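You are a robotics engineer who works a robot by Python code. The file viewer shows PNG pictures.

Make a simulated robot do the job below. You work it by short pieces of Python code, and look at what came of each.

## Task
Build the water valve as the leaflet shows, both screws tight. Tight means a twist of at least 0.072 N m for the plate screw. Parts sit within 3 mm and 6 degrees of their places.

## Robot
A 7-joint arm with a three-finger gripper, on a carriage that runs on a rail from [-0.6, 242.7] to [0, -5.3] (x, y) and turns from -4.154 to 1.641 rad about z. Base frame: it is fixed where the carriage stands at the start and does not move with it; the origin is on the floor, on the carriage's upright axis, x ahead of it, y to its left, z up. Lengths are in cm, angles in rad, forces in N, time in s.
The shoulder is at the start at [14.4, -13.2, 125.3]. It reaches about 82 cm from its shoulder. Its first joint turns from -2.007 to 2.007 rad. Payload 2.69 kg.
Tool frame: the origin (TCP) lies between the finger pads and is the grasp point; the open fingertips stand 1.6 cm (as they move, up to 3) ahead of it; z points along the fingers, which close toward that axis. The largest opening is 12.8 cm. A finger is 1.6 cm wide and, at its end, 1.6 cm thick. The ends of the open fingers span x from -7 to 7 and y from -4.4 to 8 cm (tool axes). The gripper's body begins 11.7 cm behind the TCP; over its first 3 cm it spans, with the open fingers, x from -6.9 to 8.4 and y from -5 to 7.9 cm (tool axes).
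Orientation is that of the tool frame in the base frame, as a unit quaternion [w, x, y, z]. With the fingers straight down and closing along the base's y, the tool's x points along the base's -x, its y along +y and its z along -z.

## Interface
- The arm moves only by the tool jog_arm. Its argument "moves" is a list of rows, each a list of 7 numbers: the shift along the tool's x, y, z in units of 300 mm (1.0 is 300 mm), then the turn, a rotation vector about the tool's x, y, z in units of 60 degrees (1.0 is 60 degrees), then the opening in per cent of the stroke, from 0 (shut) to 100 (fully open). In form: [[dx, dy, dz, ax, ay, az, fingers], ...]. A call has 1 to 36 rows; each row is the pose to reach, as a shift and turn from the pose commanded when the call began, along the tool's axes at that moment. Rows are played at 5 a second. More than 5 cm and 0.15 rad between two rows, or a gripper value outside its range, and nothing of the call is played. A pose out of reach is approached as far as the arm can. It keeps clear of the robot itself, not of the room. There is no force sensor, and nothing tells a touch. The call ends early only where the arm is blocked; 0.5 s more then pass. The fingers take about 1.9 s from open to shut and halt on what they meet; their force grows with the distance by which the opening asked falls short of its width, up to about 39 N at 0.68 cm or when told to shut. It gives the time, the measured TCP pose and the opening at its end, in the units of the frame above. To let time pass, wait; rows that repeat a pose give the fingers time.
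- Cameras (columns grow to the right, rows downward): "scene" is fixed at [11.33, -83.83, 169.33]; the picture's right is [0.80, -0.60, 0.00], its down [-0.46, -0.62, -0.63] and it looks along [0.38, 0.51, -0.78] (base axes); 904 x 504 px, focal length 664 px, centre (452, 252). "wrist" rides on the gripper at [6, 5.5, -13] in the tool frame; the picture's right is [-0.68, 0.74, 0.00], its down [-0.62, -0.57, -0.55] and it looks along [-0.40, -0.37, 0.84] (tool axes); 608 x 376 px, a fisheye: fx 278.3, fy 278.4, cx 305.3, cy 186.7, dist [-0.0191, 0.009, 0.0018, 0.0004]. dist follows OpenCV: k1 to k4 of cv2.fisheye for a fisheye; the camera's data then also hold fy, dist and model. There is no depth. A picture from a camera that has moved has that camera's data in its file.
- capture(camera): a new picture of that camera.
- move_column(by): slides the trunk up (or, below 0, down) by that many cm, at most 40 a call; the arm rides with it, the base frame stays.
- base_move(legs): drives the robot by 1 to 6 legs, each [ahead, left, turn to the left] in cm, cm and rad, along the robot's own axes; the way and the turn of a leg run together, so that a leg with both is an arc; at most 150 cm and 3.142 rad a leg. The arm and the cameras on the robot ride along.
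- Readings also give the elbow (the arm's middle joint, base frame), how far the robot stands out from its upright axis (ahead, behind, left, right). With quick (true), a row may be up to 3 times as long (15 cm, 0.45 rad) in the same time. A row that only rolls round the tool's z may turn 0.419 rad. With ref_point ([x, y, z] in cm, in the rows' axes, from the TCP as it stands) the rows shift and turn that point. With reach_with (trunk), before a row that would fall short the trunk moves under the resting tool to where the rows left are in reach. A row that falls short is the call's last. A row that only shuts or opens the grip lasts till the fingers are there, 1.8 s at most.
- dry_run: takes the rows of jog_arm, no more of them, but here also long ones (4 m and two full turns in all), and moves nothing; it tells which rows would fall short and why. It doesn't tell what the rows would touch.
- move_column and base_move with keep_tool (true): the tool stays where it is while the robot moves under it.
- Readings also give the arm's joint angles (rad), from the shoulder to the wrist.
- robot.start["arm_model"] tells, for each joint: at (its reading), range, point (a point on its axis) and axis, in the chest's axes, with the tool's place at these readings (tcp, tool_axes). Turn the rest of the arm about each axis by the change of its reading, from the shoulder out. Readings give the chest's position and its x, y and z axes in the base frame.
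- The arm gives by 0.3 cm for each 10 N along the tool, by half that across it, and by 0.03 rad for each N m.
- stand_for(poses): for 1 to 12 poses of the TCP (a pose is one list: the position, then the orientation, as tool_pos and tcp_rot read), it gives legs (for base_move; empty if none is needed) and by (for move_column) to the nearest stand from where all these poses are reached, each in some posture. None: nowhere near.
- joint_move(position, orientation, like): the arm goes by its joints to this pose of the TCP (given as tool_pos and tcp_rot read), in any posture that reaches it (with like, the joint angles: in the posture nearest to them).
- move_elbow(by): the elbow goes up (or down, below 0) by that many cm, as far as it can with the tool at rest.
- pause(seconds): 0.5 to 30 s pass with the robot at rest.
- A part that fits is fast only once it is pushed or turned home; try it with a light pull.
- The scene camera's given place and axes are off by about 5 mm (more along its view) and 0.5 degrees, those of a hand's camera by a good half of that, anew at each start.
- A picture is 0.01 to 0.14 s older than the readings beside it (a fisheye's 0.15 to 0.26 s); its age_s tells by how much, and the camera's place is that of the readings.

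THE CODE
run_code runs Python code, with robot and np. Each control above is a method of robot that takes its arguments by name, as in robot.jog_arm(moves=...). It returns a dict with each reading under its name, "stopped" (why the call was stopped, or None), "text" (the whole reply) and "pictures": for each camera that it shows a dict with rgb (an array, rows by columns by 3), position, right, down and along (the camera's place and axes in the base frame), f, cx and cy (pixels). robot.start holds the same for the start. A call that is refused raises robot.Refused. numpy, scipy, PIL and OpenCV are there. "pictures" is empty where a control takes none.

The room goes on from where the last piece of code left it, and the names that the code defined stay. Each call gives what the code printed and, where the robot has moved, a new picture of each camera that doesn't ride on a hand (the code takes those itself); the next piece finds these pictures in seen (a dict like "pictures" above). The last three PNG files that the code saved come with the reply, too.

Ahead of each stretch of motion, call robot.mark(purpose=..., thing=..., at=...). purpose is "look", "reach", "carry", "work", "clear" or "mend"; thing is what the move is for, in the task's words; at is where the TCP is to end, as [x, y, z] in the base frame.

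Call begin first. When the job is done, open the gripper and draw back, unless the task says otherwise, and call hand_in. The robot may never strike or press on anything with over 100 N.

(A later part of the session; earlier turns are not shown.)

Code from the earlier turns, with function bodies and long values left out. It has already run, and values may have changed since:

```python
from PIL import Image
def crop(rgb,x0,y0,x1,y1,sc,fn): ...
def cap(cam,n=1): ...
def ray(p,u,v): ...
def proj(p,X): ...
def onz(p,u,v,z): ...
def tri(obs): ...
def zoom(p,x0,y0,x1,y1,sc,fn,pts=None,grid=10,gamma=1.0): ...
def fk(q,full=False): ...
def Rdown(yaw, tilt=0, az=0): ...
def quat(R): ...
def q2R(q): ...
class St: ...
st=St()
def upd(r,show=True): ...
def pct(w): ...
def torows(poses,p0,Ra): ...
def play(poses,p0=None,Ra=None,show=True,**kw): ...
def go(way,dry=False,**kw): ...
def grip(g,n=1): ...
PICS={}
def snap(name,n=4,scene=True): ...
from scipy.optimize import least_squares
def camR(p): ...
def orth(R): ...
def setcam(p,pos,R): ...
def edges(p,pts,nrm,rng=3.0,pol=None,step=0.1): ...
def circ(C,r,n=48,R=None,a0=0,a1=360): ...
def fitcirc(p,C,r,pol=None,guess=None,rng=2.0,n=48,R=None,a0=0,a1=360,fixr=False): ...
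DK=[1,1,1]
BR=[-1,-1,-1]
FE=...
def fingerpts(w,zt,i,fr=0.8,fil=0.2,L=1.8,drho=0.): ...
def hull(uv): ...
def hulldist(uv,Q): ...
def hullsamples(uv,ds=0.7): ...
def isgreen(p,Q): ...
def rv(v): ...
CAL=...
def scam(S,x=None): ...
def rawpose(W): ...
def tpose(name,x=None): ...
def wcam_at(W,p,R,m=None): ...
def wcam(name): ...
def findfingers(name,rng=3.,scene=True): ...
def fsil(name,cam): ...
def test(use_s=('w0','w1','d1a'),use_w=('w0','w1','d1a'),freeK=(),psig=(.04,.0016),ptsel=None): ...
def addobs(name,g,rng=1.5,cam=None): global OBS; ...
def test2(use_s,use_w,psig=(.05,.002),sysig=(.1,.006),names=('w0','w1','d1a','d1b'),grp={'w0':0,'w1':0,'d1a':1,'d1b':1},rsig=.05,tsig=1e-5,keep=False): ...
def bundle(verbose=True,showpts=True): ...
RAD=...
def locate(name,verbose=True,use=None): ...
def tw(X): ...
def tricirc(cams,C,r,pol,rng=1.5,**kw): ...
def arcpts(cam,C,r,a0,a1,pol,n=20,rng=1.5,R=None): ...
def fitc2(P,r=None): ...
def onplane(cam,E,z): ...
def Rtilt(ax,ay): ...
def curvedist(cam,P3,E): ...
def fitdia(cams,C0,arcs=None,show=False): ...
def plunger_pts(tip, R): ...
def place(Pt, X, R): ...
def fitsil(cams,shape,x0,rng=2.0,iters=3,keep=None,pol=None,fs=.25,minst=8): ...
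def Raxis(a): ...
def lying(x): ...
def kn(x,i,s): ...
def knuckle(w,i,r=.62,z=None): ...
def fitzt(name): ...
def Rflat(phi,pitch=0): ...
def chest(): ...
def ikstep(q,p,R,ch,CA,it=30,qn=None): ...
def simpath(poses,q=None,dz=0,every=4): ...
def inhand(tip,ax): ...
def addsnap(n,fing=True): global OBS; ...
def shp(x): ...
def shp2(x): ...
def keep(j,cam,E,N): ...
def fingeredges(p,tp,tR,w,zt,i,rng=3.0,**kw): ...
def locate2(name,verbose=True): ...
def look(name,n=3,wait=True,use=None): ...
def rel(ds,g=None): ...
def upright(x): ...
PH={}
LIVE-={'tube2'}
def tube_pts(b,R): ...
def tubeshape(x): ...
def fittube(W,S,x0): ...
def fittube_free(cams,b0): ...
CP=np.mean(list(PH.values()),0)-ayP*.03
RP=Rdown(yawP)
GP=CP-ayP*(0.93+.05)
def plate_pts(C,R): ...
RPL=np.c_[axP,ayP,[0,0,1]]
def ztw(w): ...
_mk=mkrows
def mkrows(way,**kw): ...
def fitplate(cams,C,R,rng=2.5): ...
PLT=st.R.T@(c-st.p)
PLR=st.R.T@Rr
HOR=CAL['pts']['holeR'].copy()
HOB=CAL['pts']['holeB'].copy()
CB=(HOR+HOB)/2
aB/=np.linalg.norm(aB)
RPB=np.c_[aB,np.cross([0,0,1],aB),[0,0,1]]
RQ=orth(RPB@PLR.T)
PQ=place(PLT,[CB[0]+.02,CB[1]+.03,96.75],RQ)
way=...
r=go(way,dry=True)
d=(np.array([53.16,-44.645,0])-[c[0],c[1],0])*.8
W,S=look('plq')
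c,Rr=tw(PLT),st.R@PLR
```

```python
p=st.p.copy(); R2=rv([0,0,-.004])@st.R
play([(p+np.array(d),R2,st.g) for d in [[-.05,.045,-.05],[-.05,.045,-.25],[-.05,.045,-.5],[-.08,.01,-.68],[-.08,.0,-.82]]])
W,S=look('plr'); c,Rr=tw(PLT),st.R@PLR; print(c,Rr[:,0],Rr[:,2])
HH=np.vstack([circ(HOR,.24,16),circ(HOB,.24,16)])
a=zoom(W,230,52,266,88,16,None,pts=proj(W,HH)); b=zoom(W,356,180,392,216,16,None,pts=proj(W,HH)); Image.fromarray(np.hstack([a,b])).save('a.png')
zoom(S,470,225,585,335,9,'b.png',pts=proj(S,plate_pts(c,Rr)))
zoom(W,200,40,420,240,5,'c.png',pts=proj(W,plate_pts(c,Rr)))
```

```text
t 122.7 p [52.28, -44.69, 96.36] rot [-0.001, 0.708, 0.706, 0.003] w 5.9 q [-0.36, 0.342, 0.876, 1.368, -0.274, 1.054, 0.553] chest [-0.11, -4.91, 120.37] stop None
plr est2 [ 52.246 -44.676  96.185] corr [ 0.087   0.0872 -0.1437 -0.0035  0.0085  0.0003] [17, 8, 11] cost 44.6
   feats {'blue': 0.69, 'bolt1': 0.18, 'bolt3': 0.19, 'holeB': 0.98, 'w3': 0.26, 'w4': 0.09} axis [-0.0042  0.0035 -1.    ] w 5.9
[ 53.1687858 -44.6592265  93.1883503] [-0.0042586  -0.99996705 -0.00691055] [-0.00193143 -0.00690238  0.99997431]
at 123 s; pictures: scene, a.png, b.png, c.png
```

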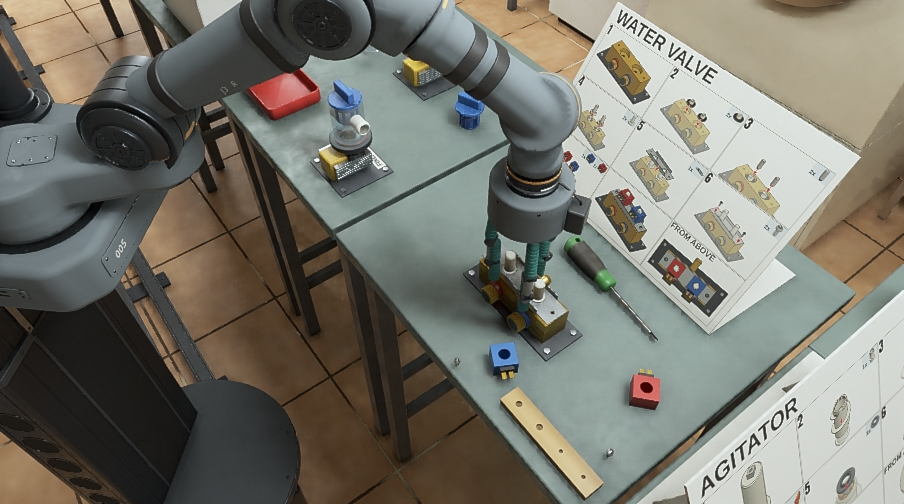

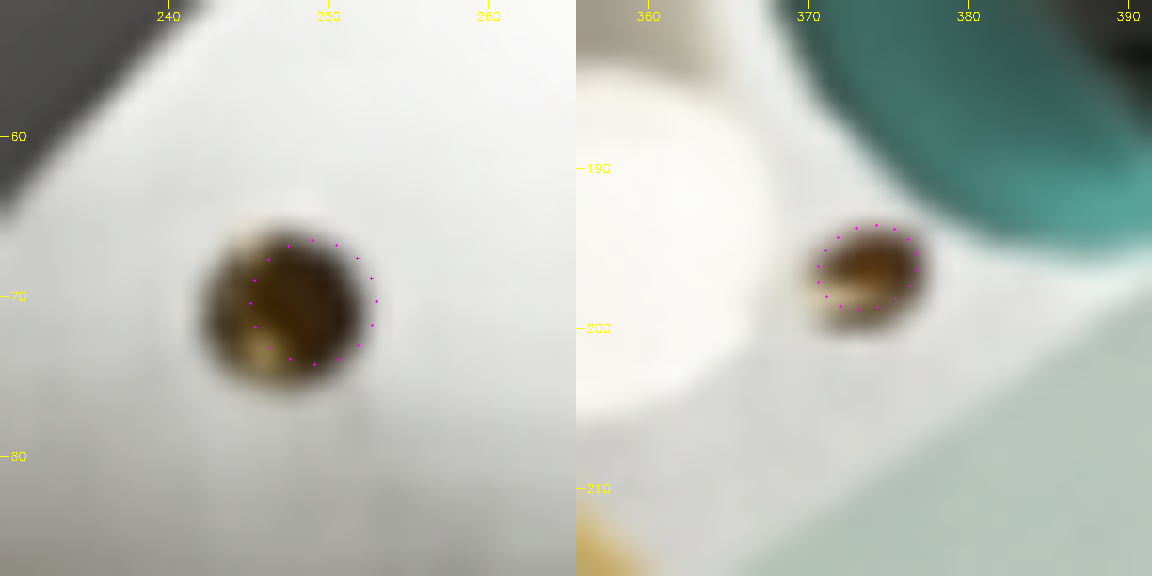

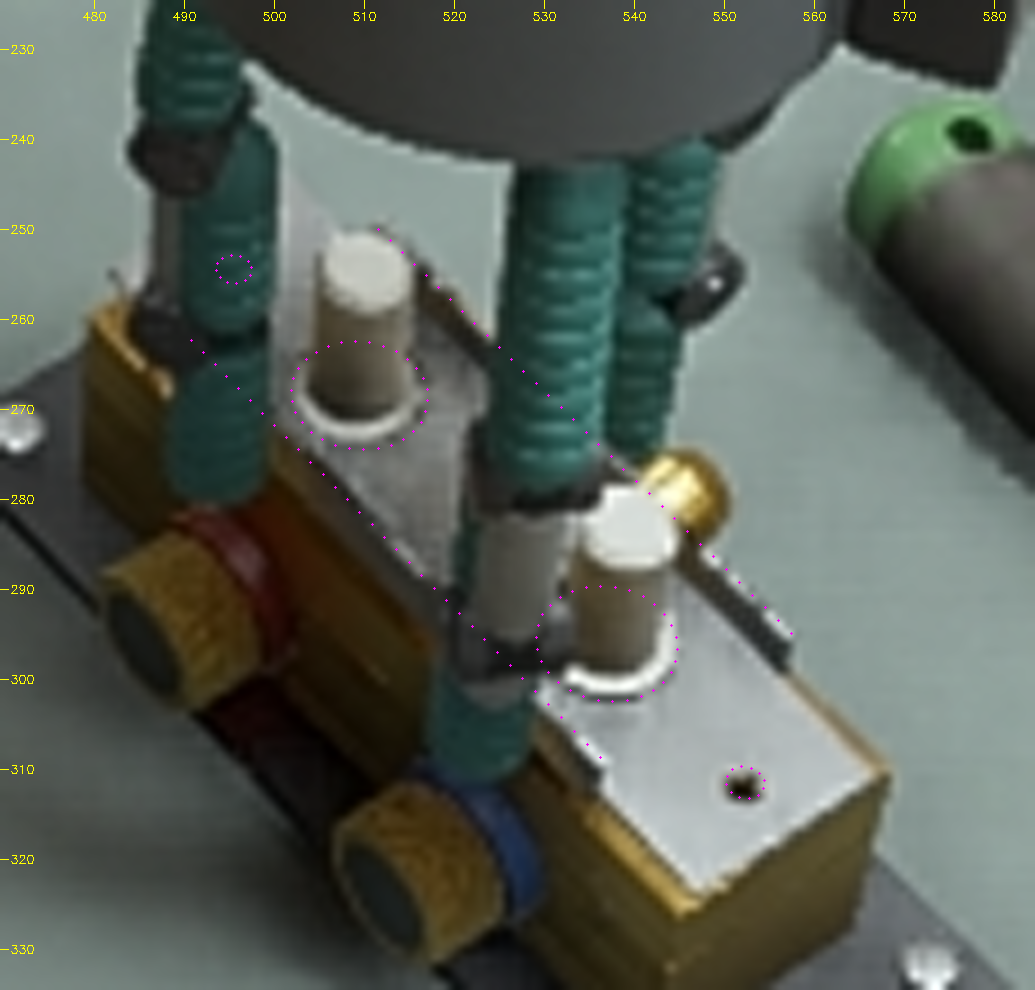

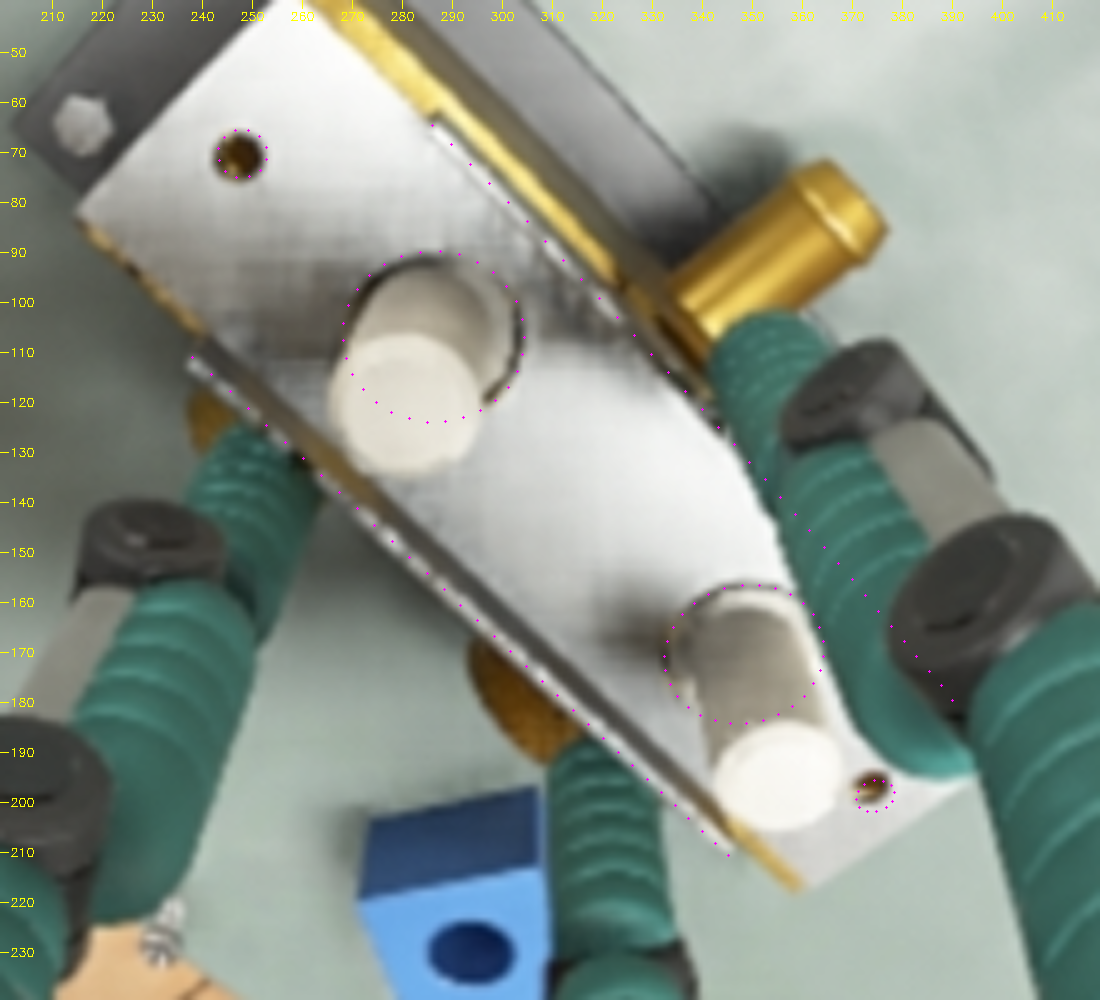

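```python
LIVE-={'holeR','holeB'}
for n in ['plq','plr']:
    locate(n,False); st.p,st.R=locate2(n); W=wcam(n); S=scam(PICS[n][1])
    c,Rr=tw(PLT),st.R@PLR
    # small holes and plate outline only
    obs={}
    for s in(-6.2,6.2):
        cc,rr,e,P=fitcirc(W,c+Rr@[s,0,.1],.29,DK,rng=2); obs[s]=cc
    cs,rr,e,P=fitcirc(S,c+Rr@[6.2,0,.1],.29,DK,rng=2); XB,rs=tri([(W,*obs[6.2]),(S,*cs)]); o,d=ray(W,*obs[-6.2])
    t=least_squares(lambda t:np.linalg.norm(o+d*t-XB)-12.4,[16.]).x[0]; XR=o+d*t; print(n,'small holes B',XB.round(3),rs,'R',XR.round(3),'in tool',(st.R.T@(XR-st.p)).round(3),(st.R.T@(XB-st.p)).round(3))
    TR=tricirc([W,S],[53.17,-41.6,96.3],.76,BR,rng=2); TB=tricirc([W,S],[53.16,-47.69,96.3],.76,BR,rng=2)
a=zoom(W,258,80,314,136,14,None); b=zoom(W,322,148,378,204,14,None); Image.fromarray(np.hstack([a,b])).save('a.png')
Wq=wcam('plq'); a=zoom(Wq,258,80,314,136,14,None); b=zoom(Wq,322,148,378,204,14,None); Image.fromarray(np.hstack([a,b])).save('b.png')
```

```text
plq est2 [ 52.281 -44.721  96.602] corr [ 0.079   0.0032  0.0288 -0.001  -0.0008 -0.0002] [21, 21, 14] cost 21.0
plq small holes B [ 53.234 -50.907  93.646] [0.007, 0.007] R [ 53.203 -38.509  93.88 ] in tool [6.201 0.971 2.728] [-6.197  0.921  2.944]
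   [281.36 119.53] 0.734 0.45
   [510.51 255.22] 0.732 0.23
  -> [ 53.195 -41.568  96.271] [0.003, 0.003]
   [353.01 193.29] 0.779 0.19
   [539.09 283.1 ] 0.769 0.14
  -> [ 53.149 -47.679  96.346] [0.01, 0.01]
plr est2 [ 52.173 -44.729  96.28 ] corr [ 0.0142  0.0347 -0.0488 -0.002   0.0003 -0.0004] [18, 8, 12] cost 26.9
plr small holes B [ 53.071 -50.887  93.198] [0.011, 0.011] R [ 53.25  -38.525  94.147] in tool [6.198 1.043 2.168] [-6.17   0.912  3.054]
   [280.31 120.52] 0.758 0.22
   [510.44 255.13] 0.688 0.22
  -> [ 53.166 -41.542  96.296] [0.031, 0.031]
   [355.47 195.26] 0.779 0.19
   [539.51 283.67] 0.703 0.23
  -> [ 53.138 -47.746  96.296] [0.015, 0.015]
at 123 s; pictures: a.png, b.png
```

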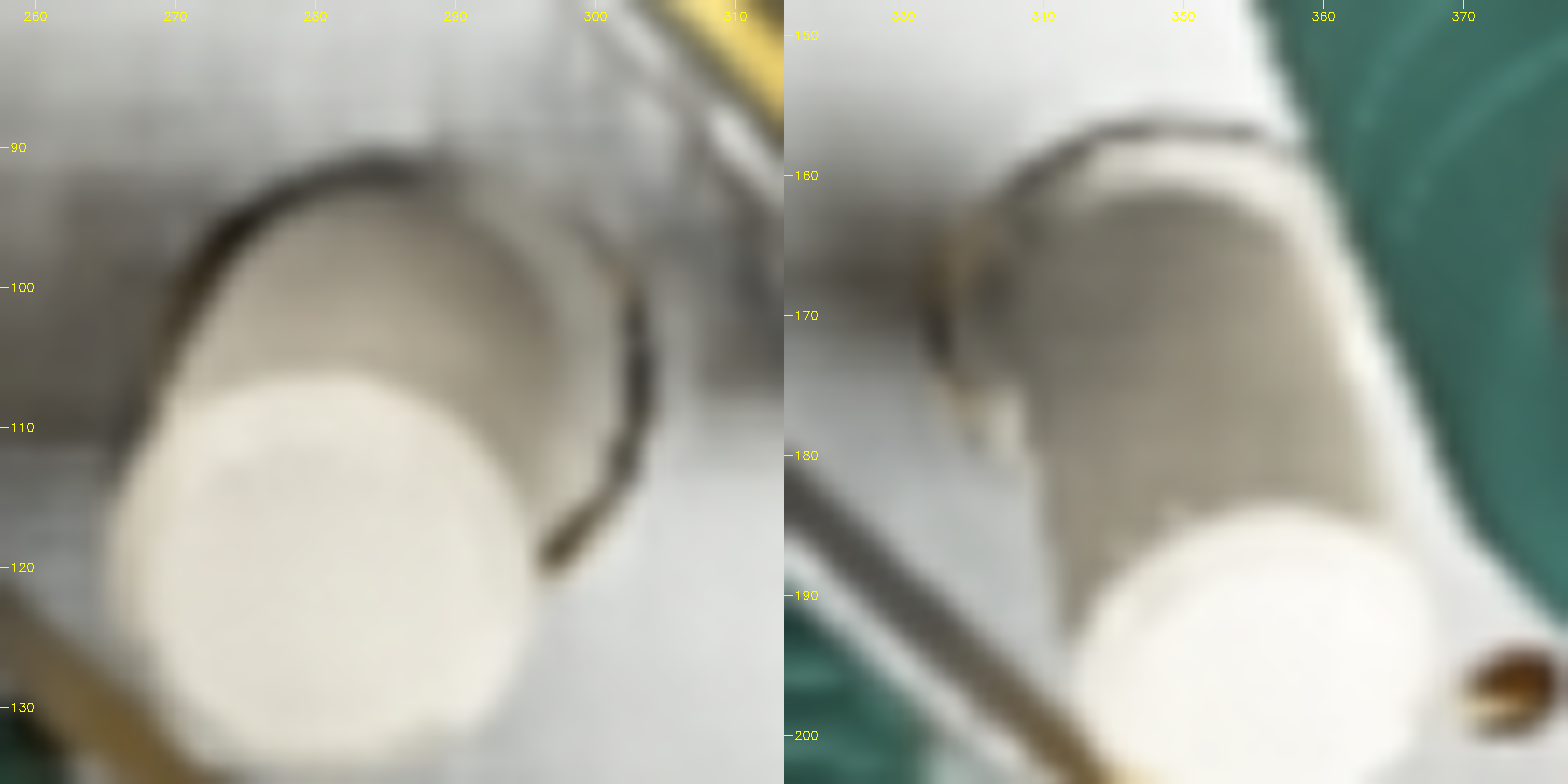

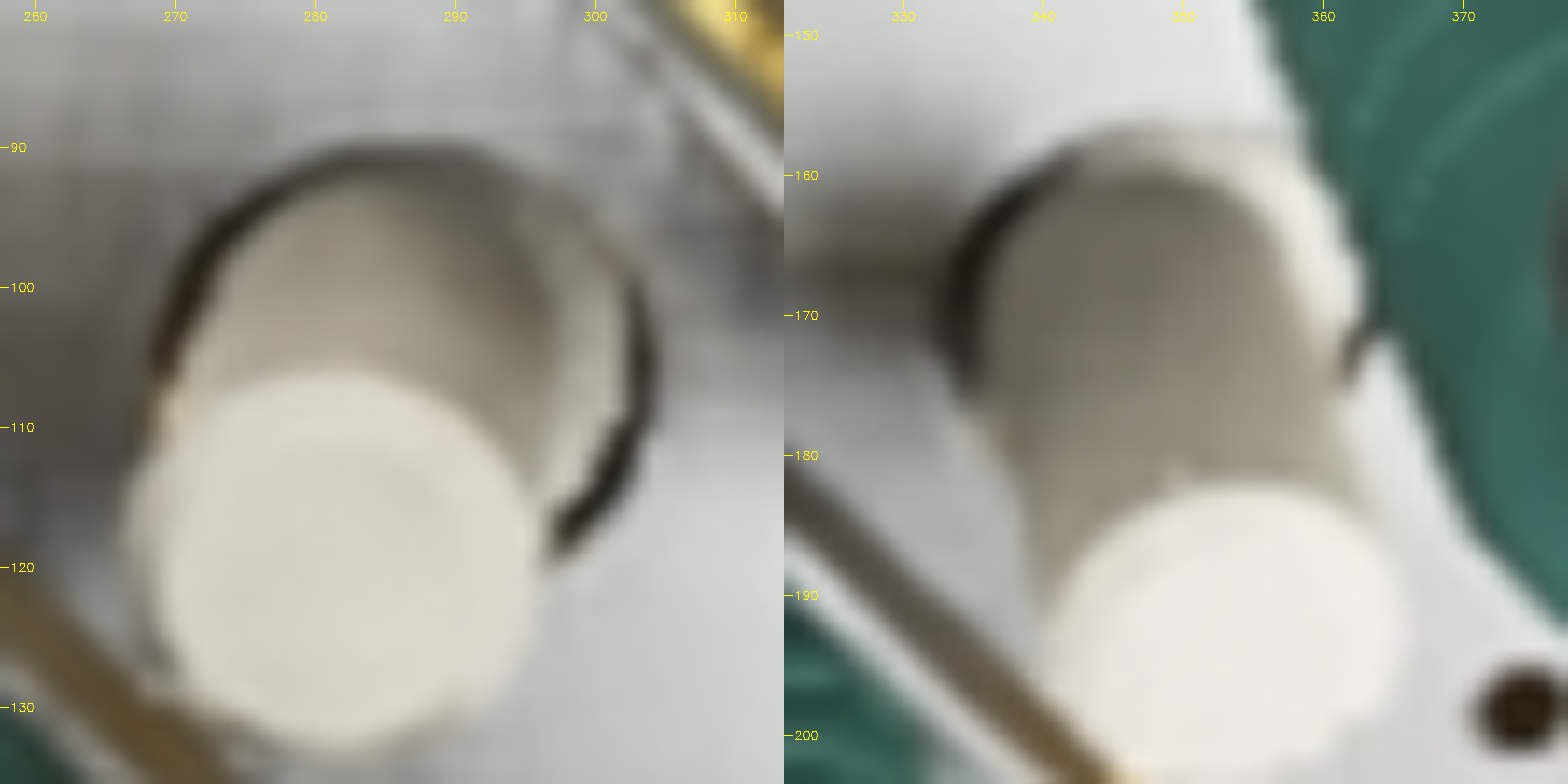

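```python
robot.mark(purpose='mend',thing='retaining plate',at=[52.22,-44.62,95.9])
rel([[0,0,.35],[.01,.04,.6],[.03,.11,.6],[.03,.11,.4],[.03,.11,.2],[.03,.11,0.0]])
W,S=look('pls')
def plateholes(W,S,zs=(93.05,93.05)):
    out=[]
    for H,z in zip((HOR,HOB),zs):
        cc,rr,e,P=fitcirc(W,[H[0],H[1],z],.29,DK,rng=3); out.append(onz(W,*cc,z)); print('hole',cc.round(2),out[-1].round(3),'off',(out[-1]-H)[:2].round(3),round(rr,2))
    return out
plateholes(W,S)
cs,rr,e,P=fitcirc(S,[HOB[0],HOB[1],93.05],.29,DK,rng=2); print(onz(S,*cs,93.05))
HH=np.vstack([circ(HOR,.24,16),circ(HOB,.24,16)])
c=np.array([CB[0],CB[1],92.93])
zoom(S,470,225,585,335,9,'b.png',pts=proj(S,plate_pts(c,RPB)))
zoom(W,200,40,420,240,5,'c.png',pts=proj(W,plate_pts(c,RPB)))
```

```text
t 124.6 p [52.25, -44.67, 96.35] rot [-0.002, 0.708, 0.707, 0.004] w 5.9 q [-0.36, 0.344, 0.874, 1.372, -0.274, 1.051, 0.555] chest [-0.11, -4.92, 120.38] stop None
pls est2 [ 52.165 -44.703  96.284] corr [ 0.0352  0.0499 -0.0453 -0.0023  0.0008 -0.0008] [20, 14, 15] cost 33.0
   feats {'blue': 0.13, 'bolt1': 0.18, 'bolt3': 0.24, 'w3': 0.18, 'w4': 0.12} axis [ 0.0027  0.0053 -1.    ] w 5.9
hole [247.12  71.06] [ 52.946 -38.465  93.05 ] off [-0.169  0.038] 0.3
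hole [373.73 197.23] [ 53.027 -50.969  93.05 ] off [-0.1   -0.075] 0.28
[ 53.15824195 -50.81568648  93.05      ]
at 125 s; pictures: scene, b.png, c.png
```

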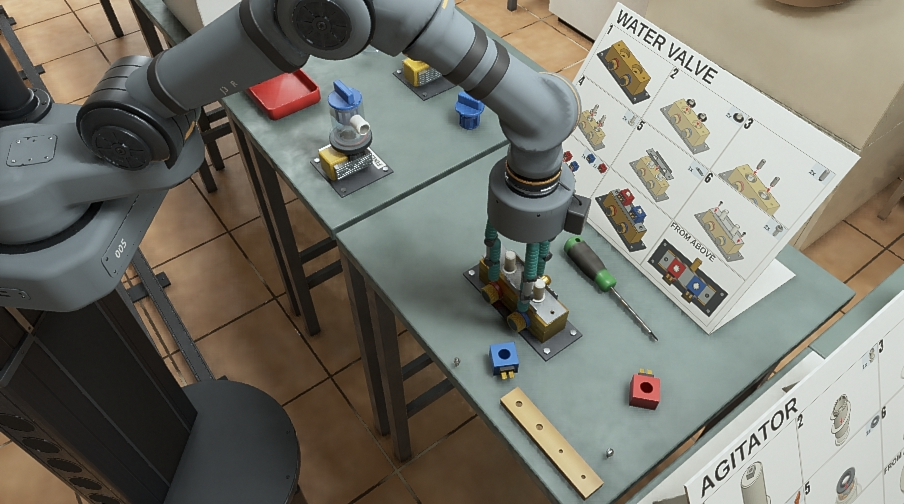

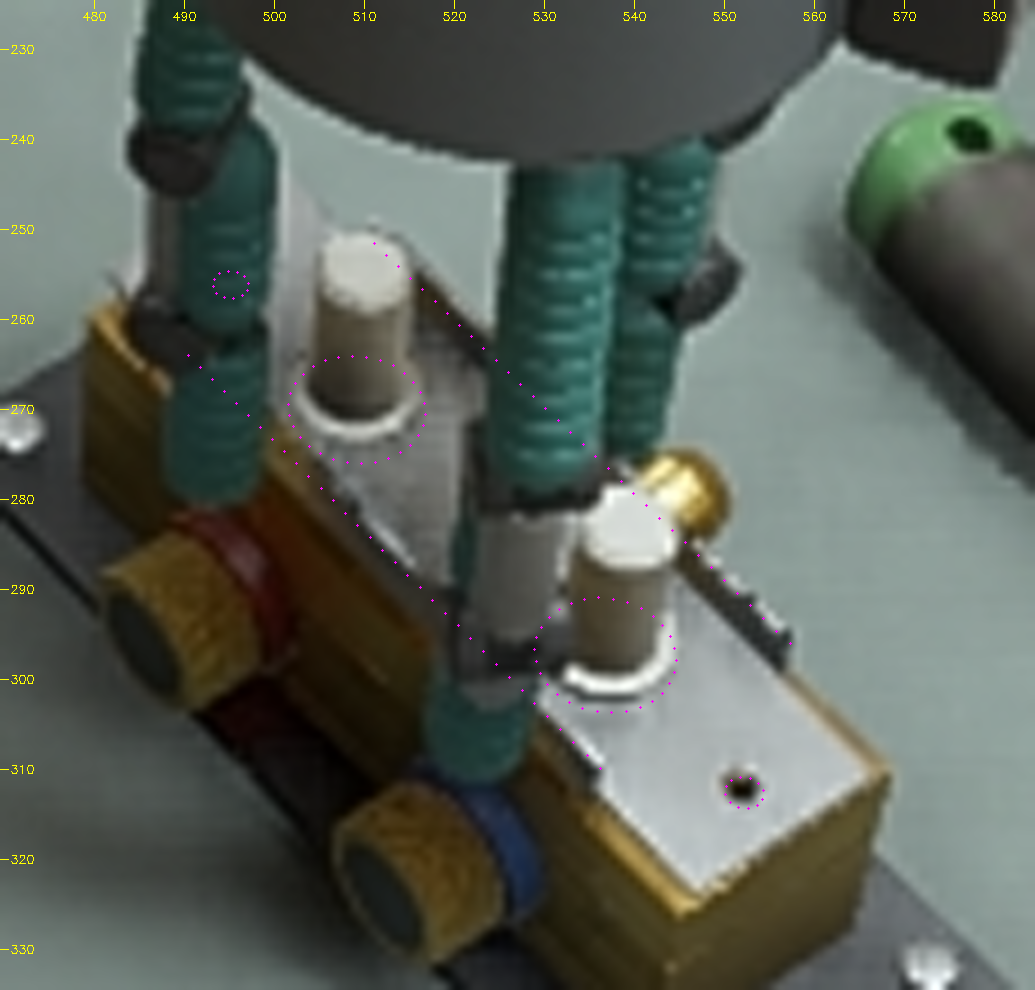

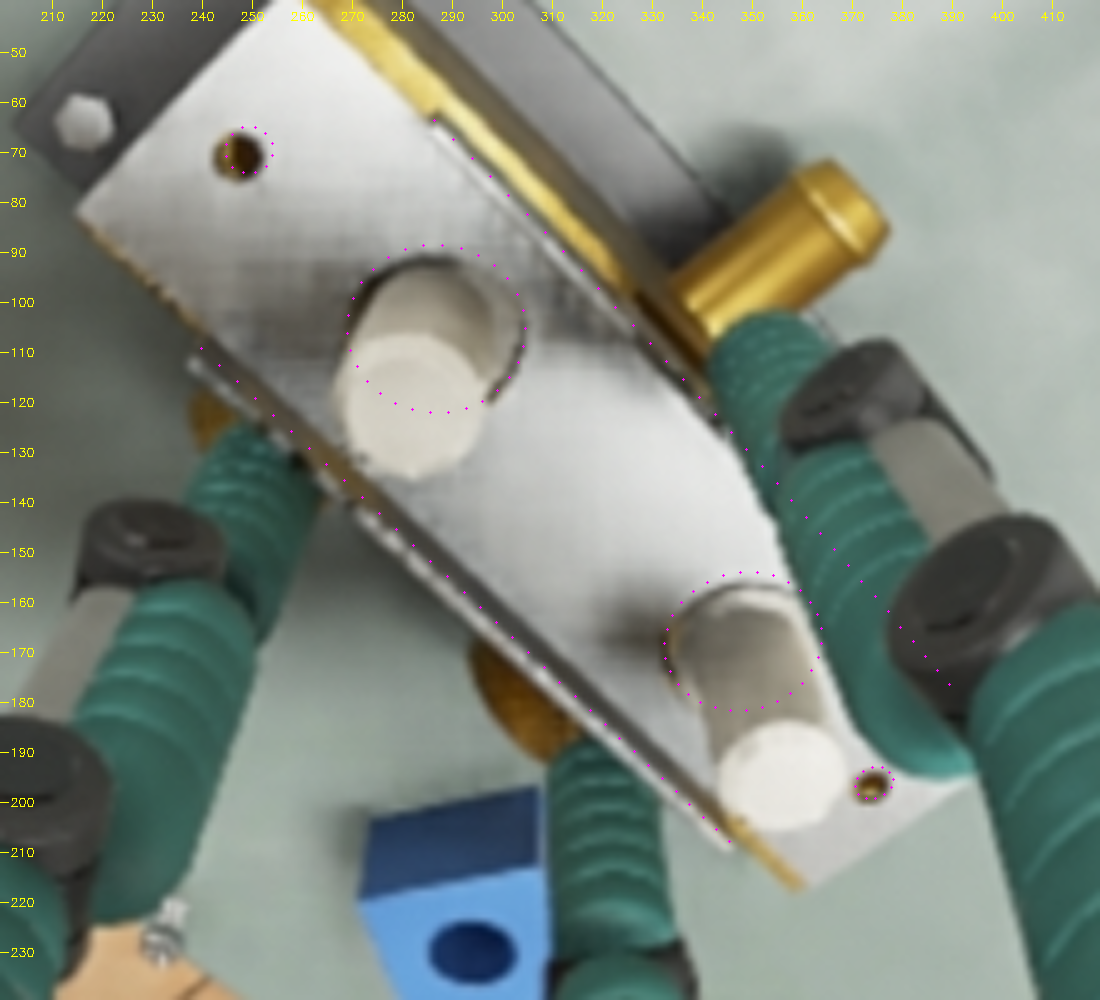

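```python
rel([[0,0,.4],[.02,-.02,.72],[.11,-.03,.75]])
W,S=look('plt')
TR=tricirc([W,S],[53.17,-41.6,96.3],.76,BR,rng=2); TB=tricirc([W,S],[53.16,-47.69,96.3],.76,BR,rng=2)
def fitplate2(W,S,C,R):
    x=np.zeros(6)
    def pose(x): return C+x[:3],rv(x[3:])@R
    for it in range(3):
        c,Rr=pose(x); data=[]; rng=2.5 if it==0 else 1.3
        for cam,s in [(W,-6.2),(W,6.2),(S,6.2)]:
            data.append((cam,circ([s,0,.1],.29,24),arcpts(cam,c+Rr@[s,0,.1],.29,0,350,DK,n=16,R=Rr,rng=rng)))
        for s,a0,a1 in [(-3,110,200),(3,110,190)]:
            data.append((W,circ([s,0,.15],1.09,48),arcpts(W,c+Rr@[s,0,.15],1.09,a0,a1,DK,n=16,R=Rr,rng=rng)))
        data.append((S,circ([-3,0,.15],1.09,48),arcpts(S,c+Rr@[-3,0,.15],1.09,-80,10,BR,n=16,R=Rr,rng=rng)))
        def res(y):
            c,Rr=pose(y); t=st.R.T@(c-st.p); return np.concatenate([curvedist(cam,c+P@Rr.T,E) for cam,P,E in data if len(E)]+[y[3:5]/.05,[(t[1]-.935)/.05]])
        o=least_squares(res,x,loss='soft_l1',f_scale=.2,x_scale=[.1]*3+[.01]*3); x=o.x
    c,Rr=pose(x); print('plate',c.round(3),'x',Rr[:,0].round(3),'normal',Rr[:,2].round(3),'res',np.abs(o.fun).mean().round(2),'holes',(c+Rr@[-3,0,0]).round(3),(c+Rr@[3,0,0]).round(3)); return c,Rr
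c,Rr=fitplate2(W,S,tw(PLT)+[0,0,.1],rv([.03,0,0])@st.R@PLR)
a=zoom(W,258,80,314,136,14,None); b=zoom(W,322,148,378,204,14,None); Image.fromarray(np.hstack([a,b])).save('a.png')
zoom(S,470,225,585,335,9,'b.png',pts=proj(S,plate_pts(c,Rr)))
zoom(W,200,40,420,240,5,'c.png',pts=proj(W,plate_pts(c,Rr)))
```

```text
t 126.1 p [52.35, -44.57, 96.56] rot [-0.001, 0.707, 0.707, -0.001] w 5.9 q [-0.361, 0.337, 0.871, 1.365, -0.288, 1.066, 0.562] chest [0.01, -5.13, 120.32] stop None
plt est2 [ 52.352 -44.659  96.524] corr [ 0.0179 -0.0165 -0.0141 -0.0007  0.0007 -0.0028] [19, 24, 5] cost 15.9
   feats {'blue': 0.1, 'bolt1': 0.13, 'bolt3': 0.16, 'w3': 0.25, 'w4': 0.03} axis [-0.0039  0.0015 -1.    ] w 5.9
   [280.94 123.06] 0.77 0.29
   [510.74 255.54] 0.709 0.19
  -> [ 53.176 -41.628  96.277] [0.012, 0.012]
   [353.41 193.93] 0.786 0.15
   [539.07 282.91] 0.768 0.18
  -> [ 53.192 -47.641  96.316] [0.017, 0.017]
plate [ 53.244 -44.642  93.433] x [ 0.002 -1.    -0.023] normal [ 0.04  -0.023  0.999] res 0.31 holes [ 53.237 -41.643  93.501] [ 53.25  -47.641  93.365]
at 127 s; pictures: scene, a.png, b.png, c.png
```

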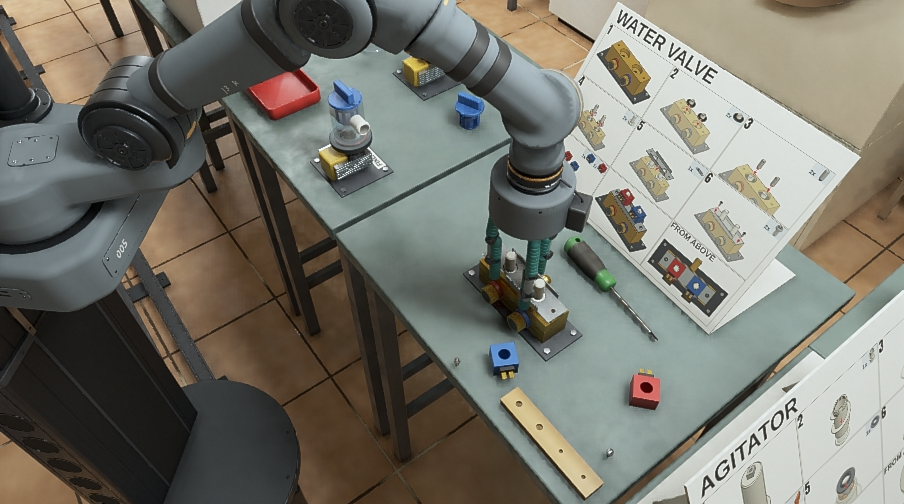

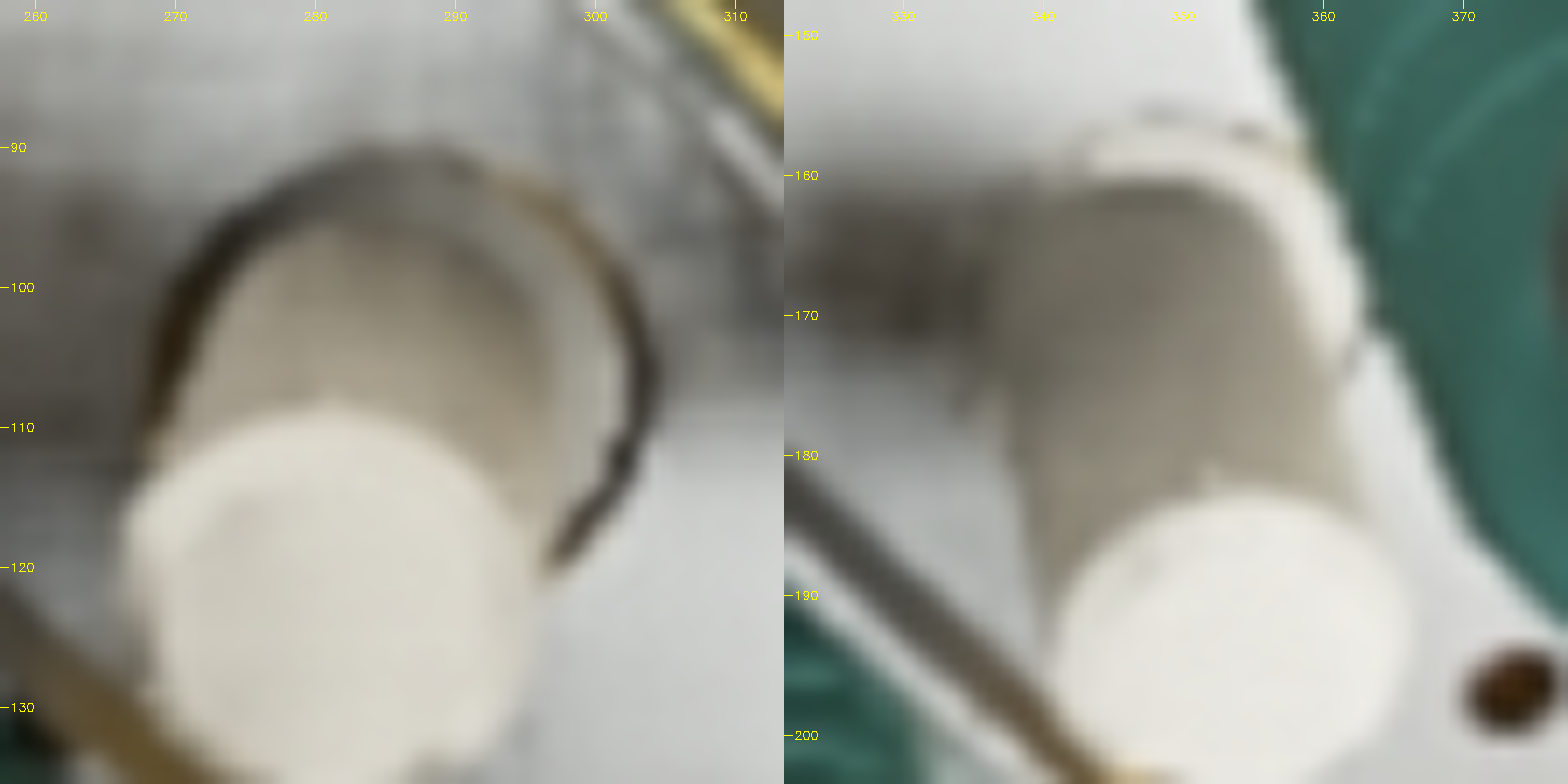

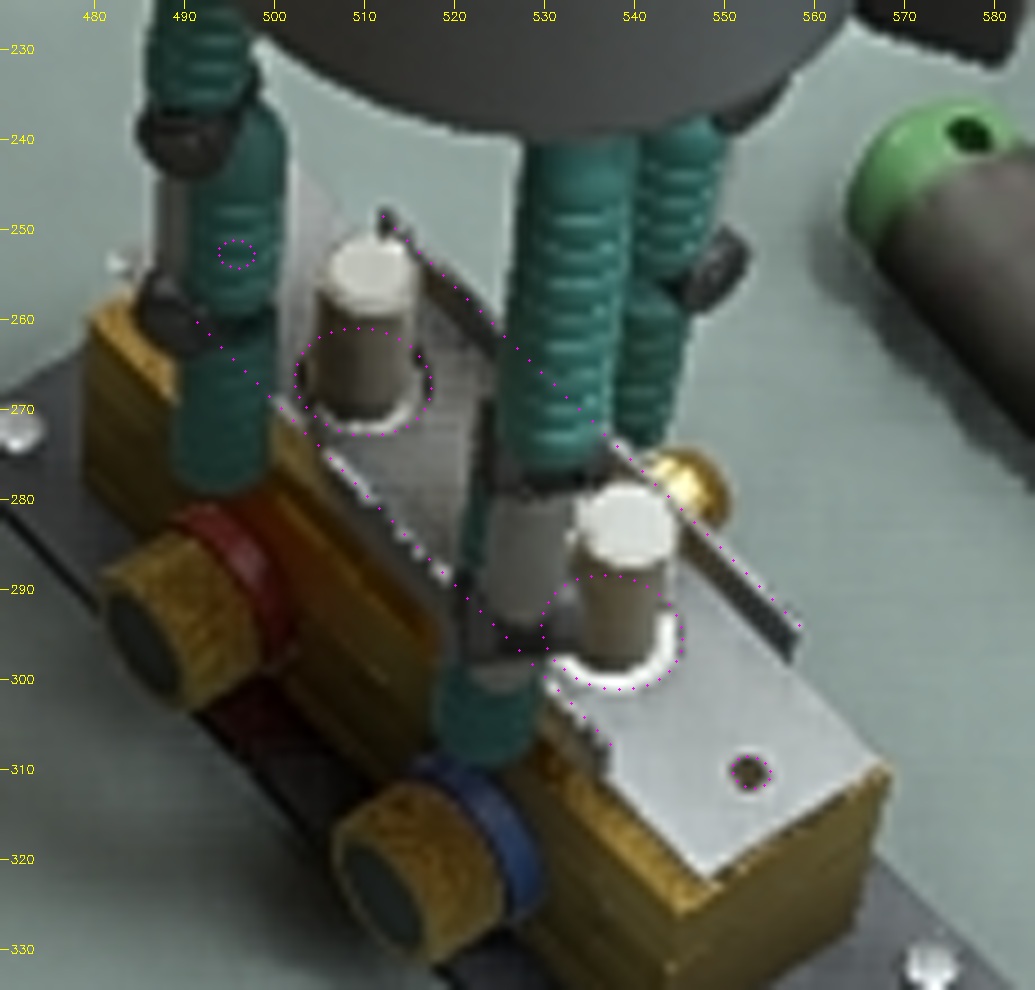

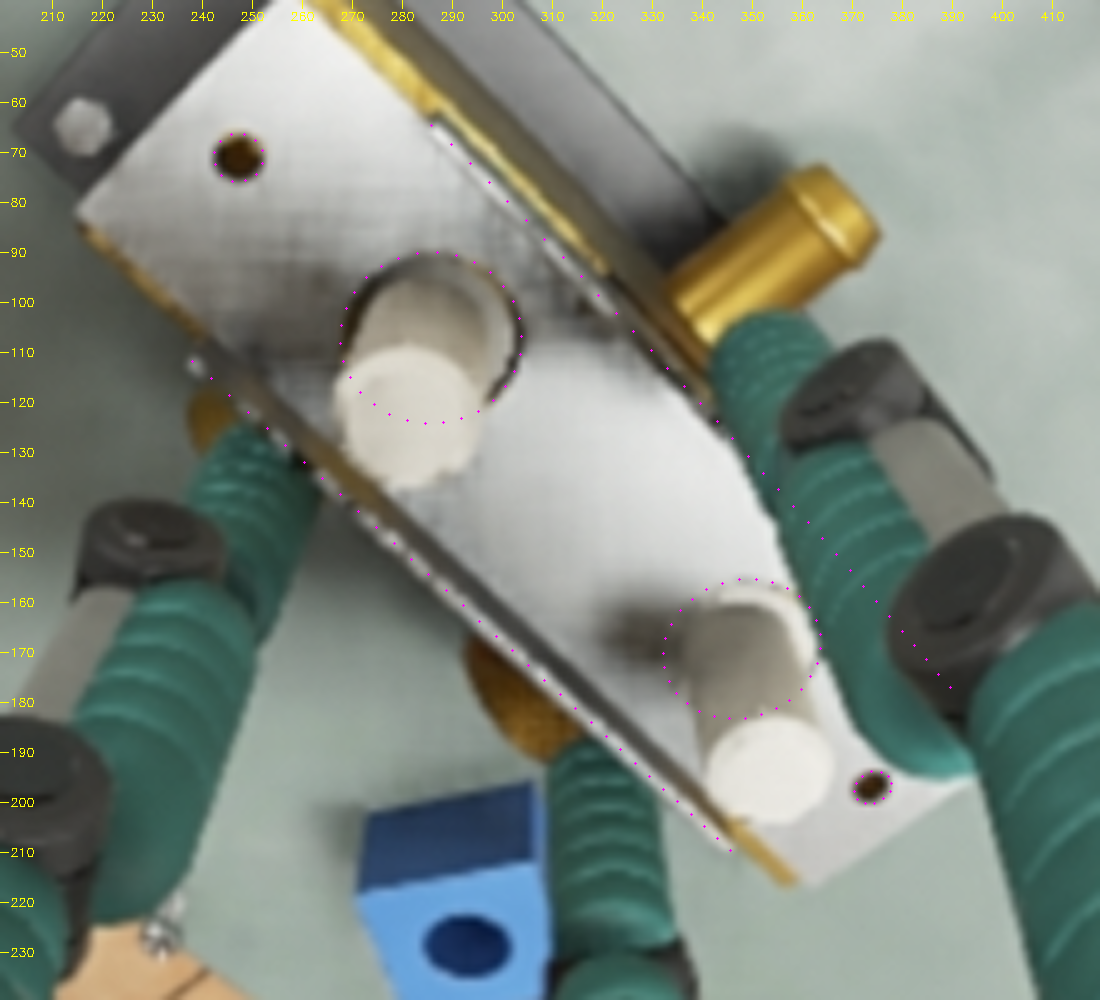

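```python
robot.mark(purpose='carry',thing='retaining plate',at=[52.22,-44.7,95.9])
rel([[-.01,0,-.15],[-.02,0,-.33],[-.07,-.02,-.42],[-.11,-.04,-.52],[-.11,-.04,-.72]])
W,S=look('plu')
plateholes(W,S)
cs,rr,e,P=fitcirc(S,[HOB[0],HOB[1],93.05],.29,DK,rng=2); print(onz(S,*cs,93.05))
c=np.array([CB[0],CB[1],92.93])
zoom(S,470,225,585,335,9,'b.png',pts=proj(S,plate_pts(c,RPB)))
zoom(W,200,40,420,240,5,'c.png',pts=proj(W,plate_pts(c,RPB)))
```

```text
t 127.7 p [52.35, -44.69, 96.4] rot [-0.002, 0.708, 0.706, 0.001] w 5.9 q [-0.358, 0.337, 0.878, 1.361, -0.279, 1.061, 0.557] chest [-0.12, -5.05, 120.38] stop None
plu est2 [ 52.301 -44.682  96.324] corr [-0.0296  0.0174 -0.0326 -0.0006  0.0013  0.0003] [17, 20, 4] cost 18.4
   feats {'blue': 0.19, 'bolt1': 0.17, 'bolt3': 0.15, 'w3': 0.11, 'w4': 0.11} axis [-0.001   0.0047 -1.    ] w 5.9
hole [247.21  71.1 ] [ 53.055 -38.45   93.05 ] off [-0.06   0.053] 0.29
hole [373.81 196.74] [ 53.178 -50.946  93.05 ] off [ 0.051 -0.052] 0.25
[ 53.29545726 -50.72396051  93.05      ]
at 128 s; pictures: scene, b.png, c.png
```

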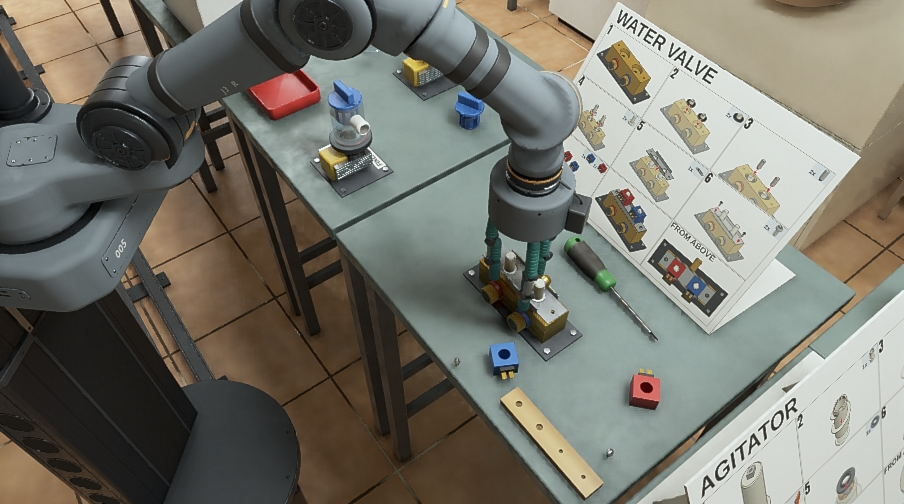

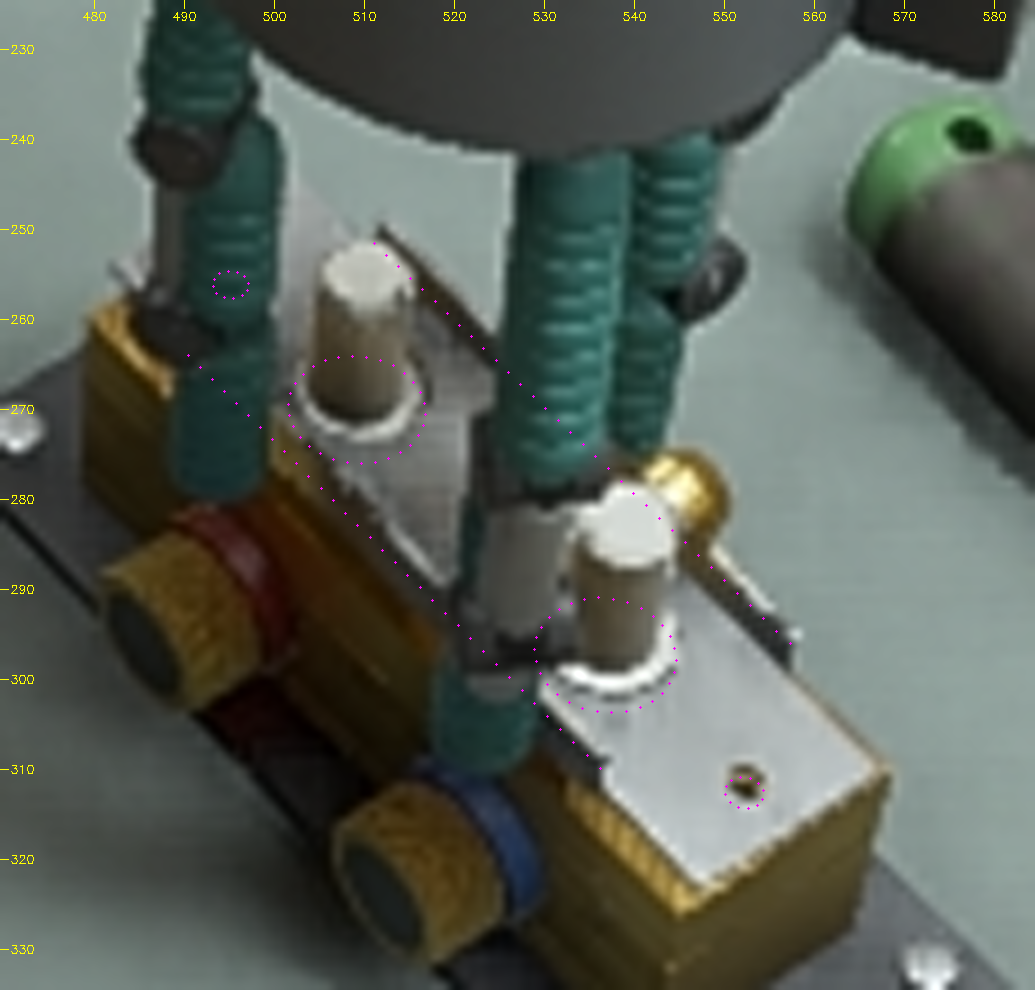

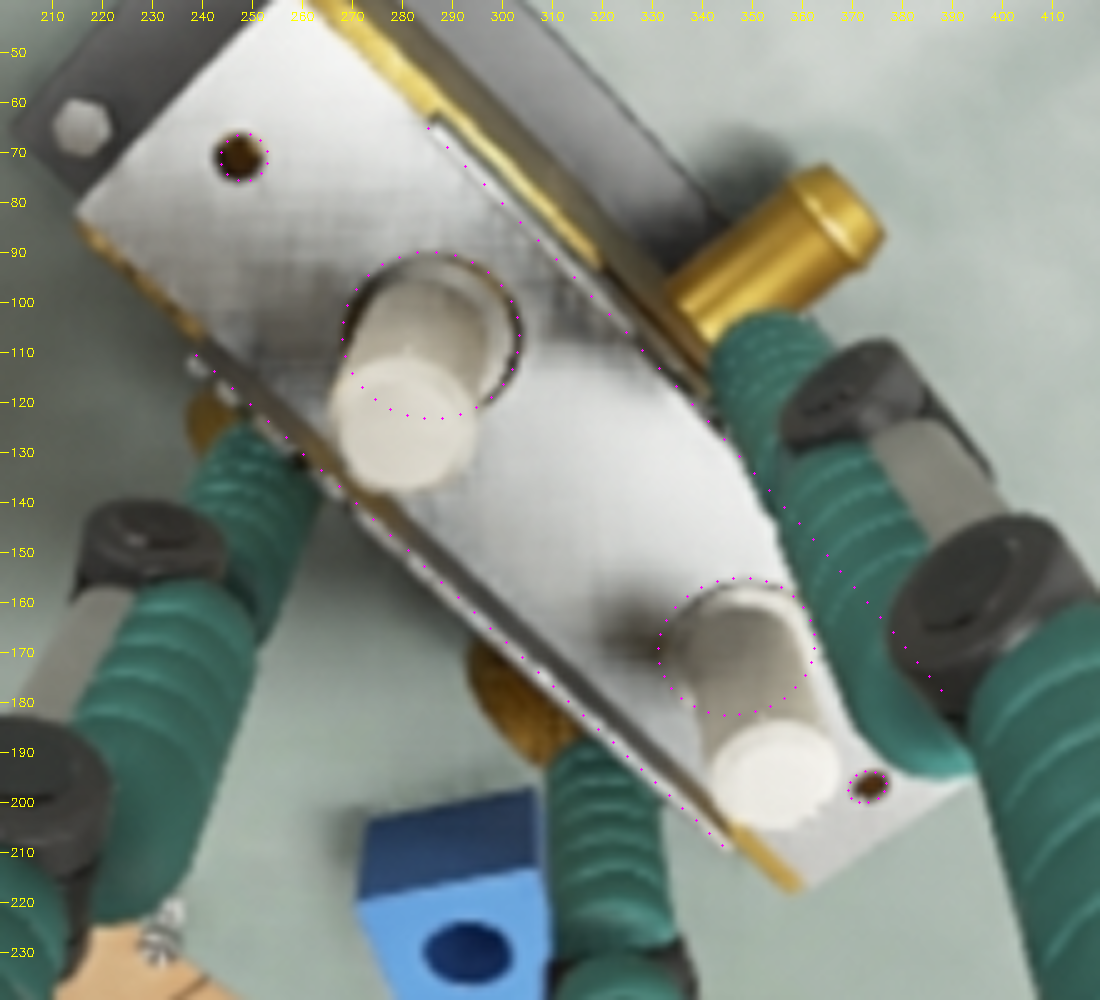

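```python
robot.mark(purpose='mend',thing='retaining plate',at=[52.22,-44.68,95.9])
z=.4
rel([[0,.02,z],[-.04,.02,z],[-.04,.08,z],[.02,.08,z],[.02,.0,z],[-.05,-.03,z-.03],[-.08,.03,z-.06],[-.02,.03,z-.1]])
W,S=look('plv')
plateholes(W,S)
a=zoom(W,258,80,314,136,14,None); b=zoom(W,322,148,378,204,14,None); Image.fromarray(np.hstack([a,b])).save('a.png')
zoom(S,470,225,585,335,9,'b.png',pts=proj(S,plate_pts(c,RPB)))
```

```text
t 129.9 p [52.19, -44.73, 96.36] rot [-0.001, 0.708, 0.706, 0.002] w 5.9 q [-0.361, 0.342, 0.869, 1.375, -0.279, 1.052, 0.56] chest [0.02, -5.08, 120.3] stop None
plv est2 [ 52.145 -44.637  96.358] corr [-0.0134  0.0526 -0.0179 -0.0019  0.     -0.0021] [15, 16, 11] cost 20.5
   feats {'blue': 0.19, 'bolt1': 0.1, 'bolt3': 0.17, 'w3': 0.21, 'w4': 0.21} axis [-0.0008  0.0033 -1.    ] w 5.9
hole [247.14  71.13] [ 52.904 -38.408  93.05 ] off [-0.211  0.094] 0.3
hole [374.2  196.57] [ 53.027 -50.947  93.05 ] off [-0.1   -0.053] 0.23
at 130 s; pictures: scene, a.png, b.png
```

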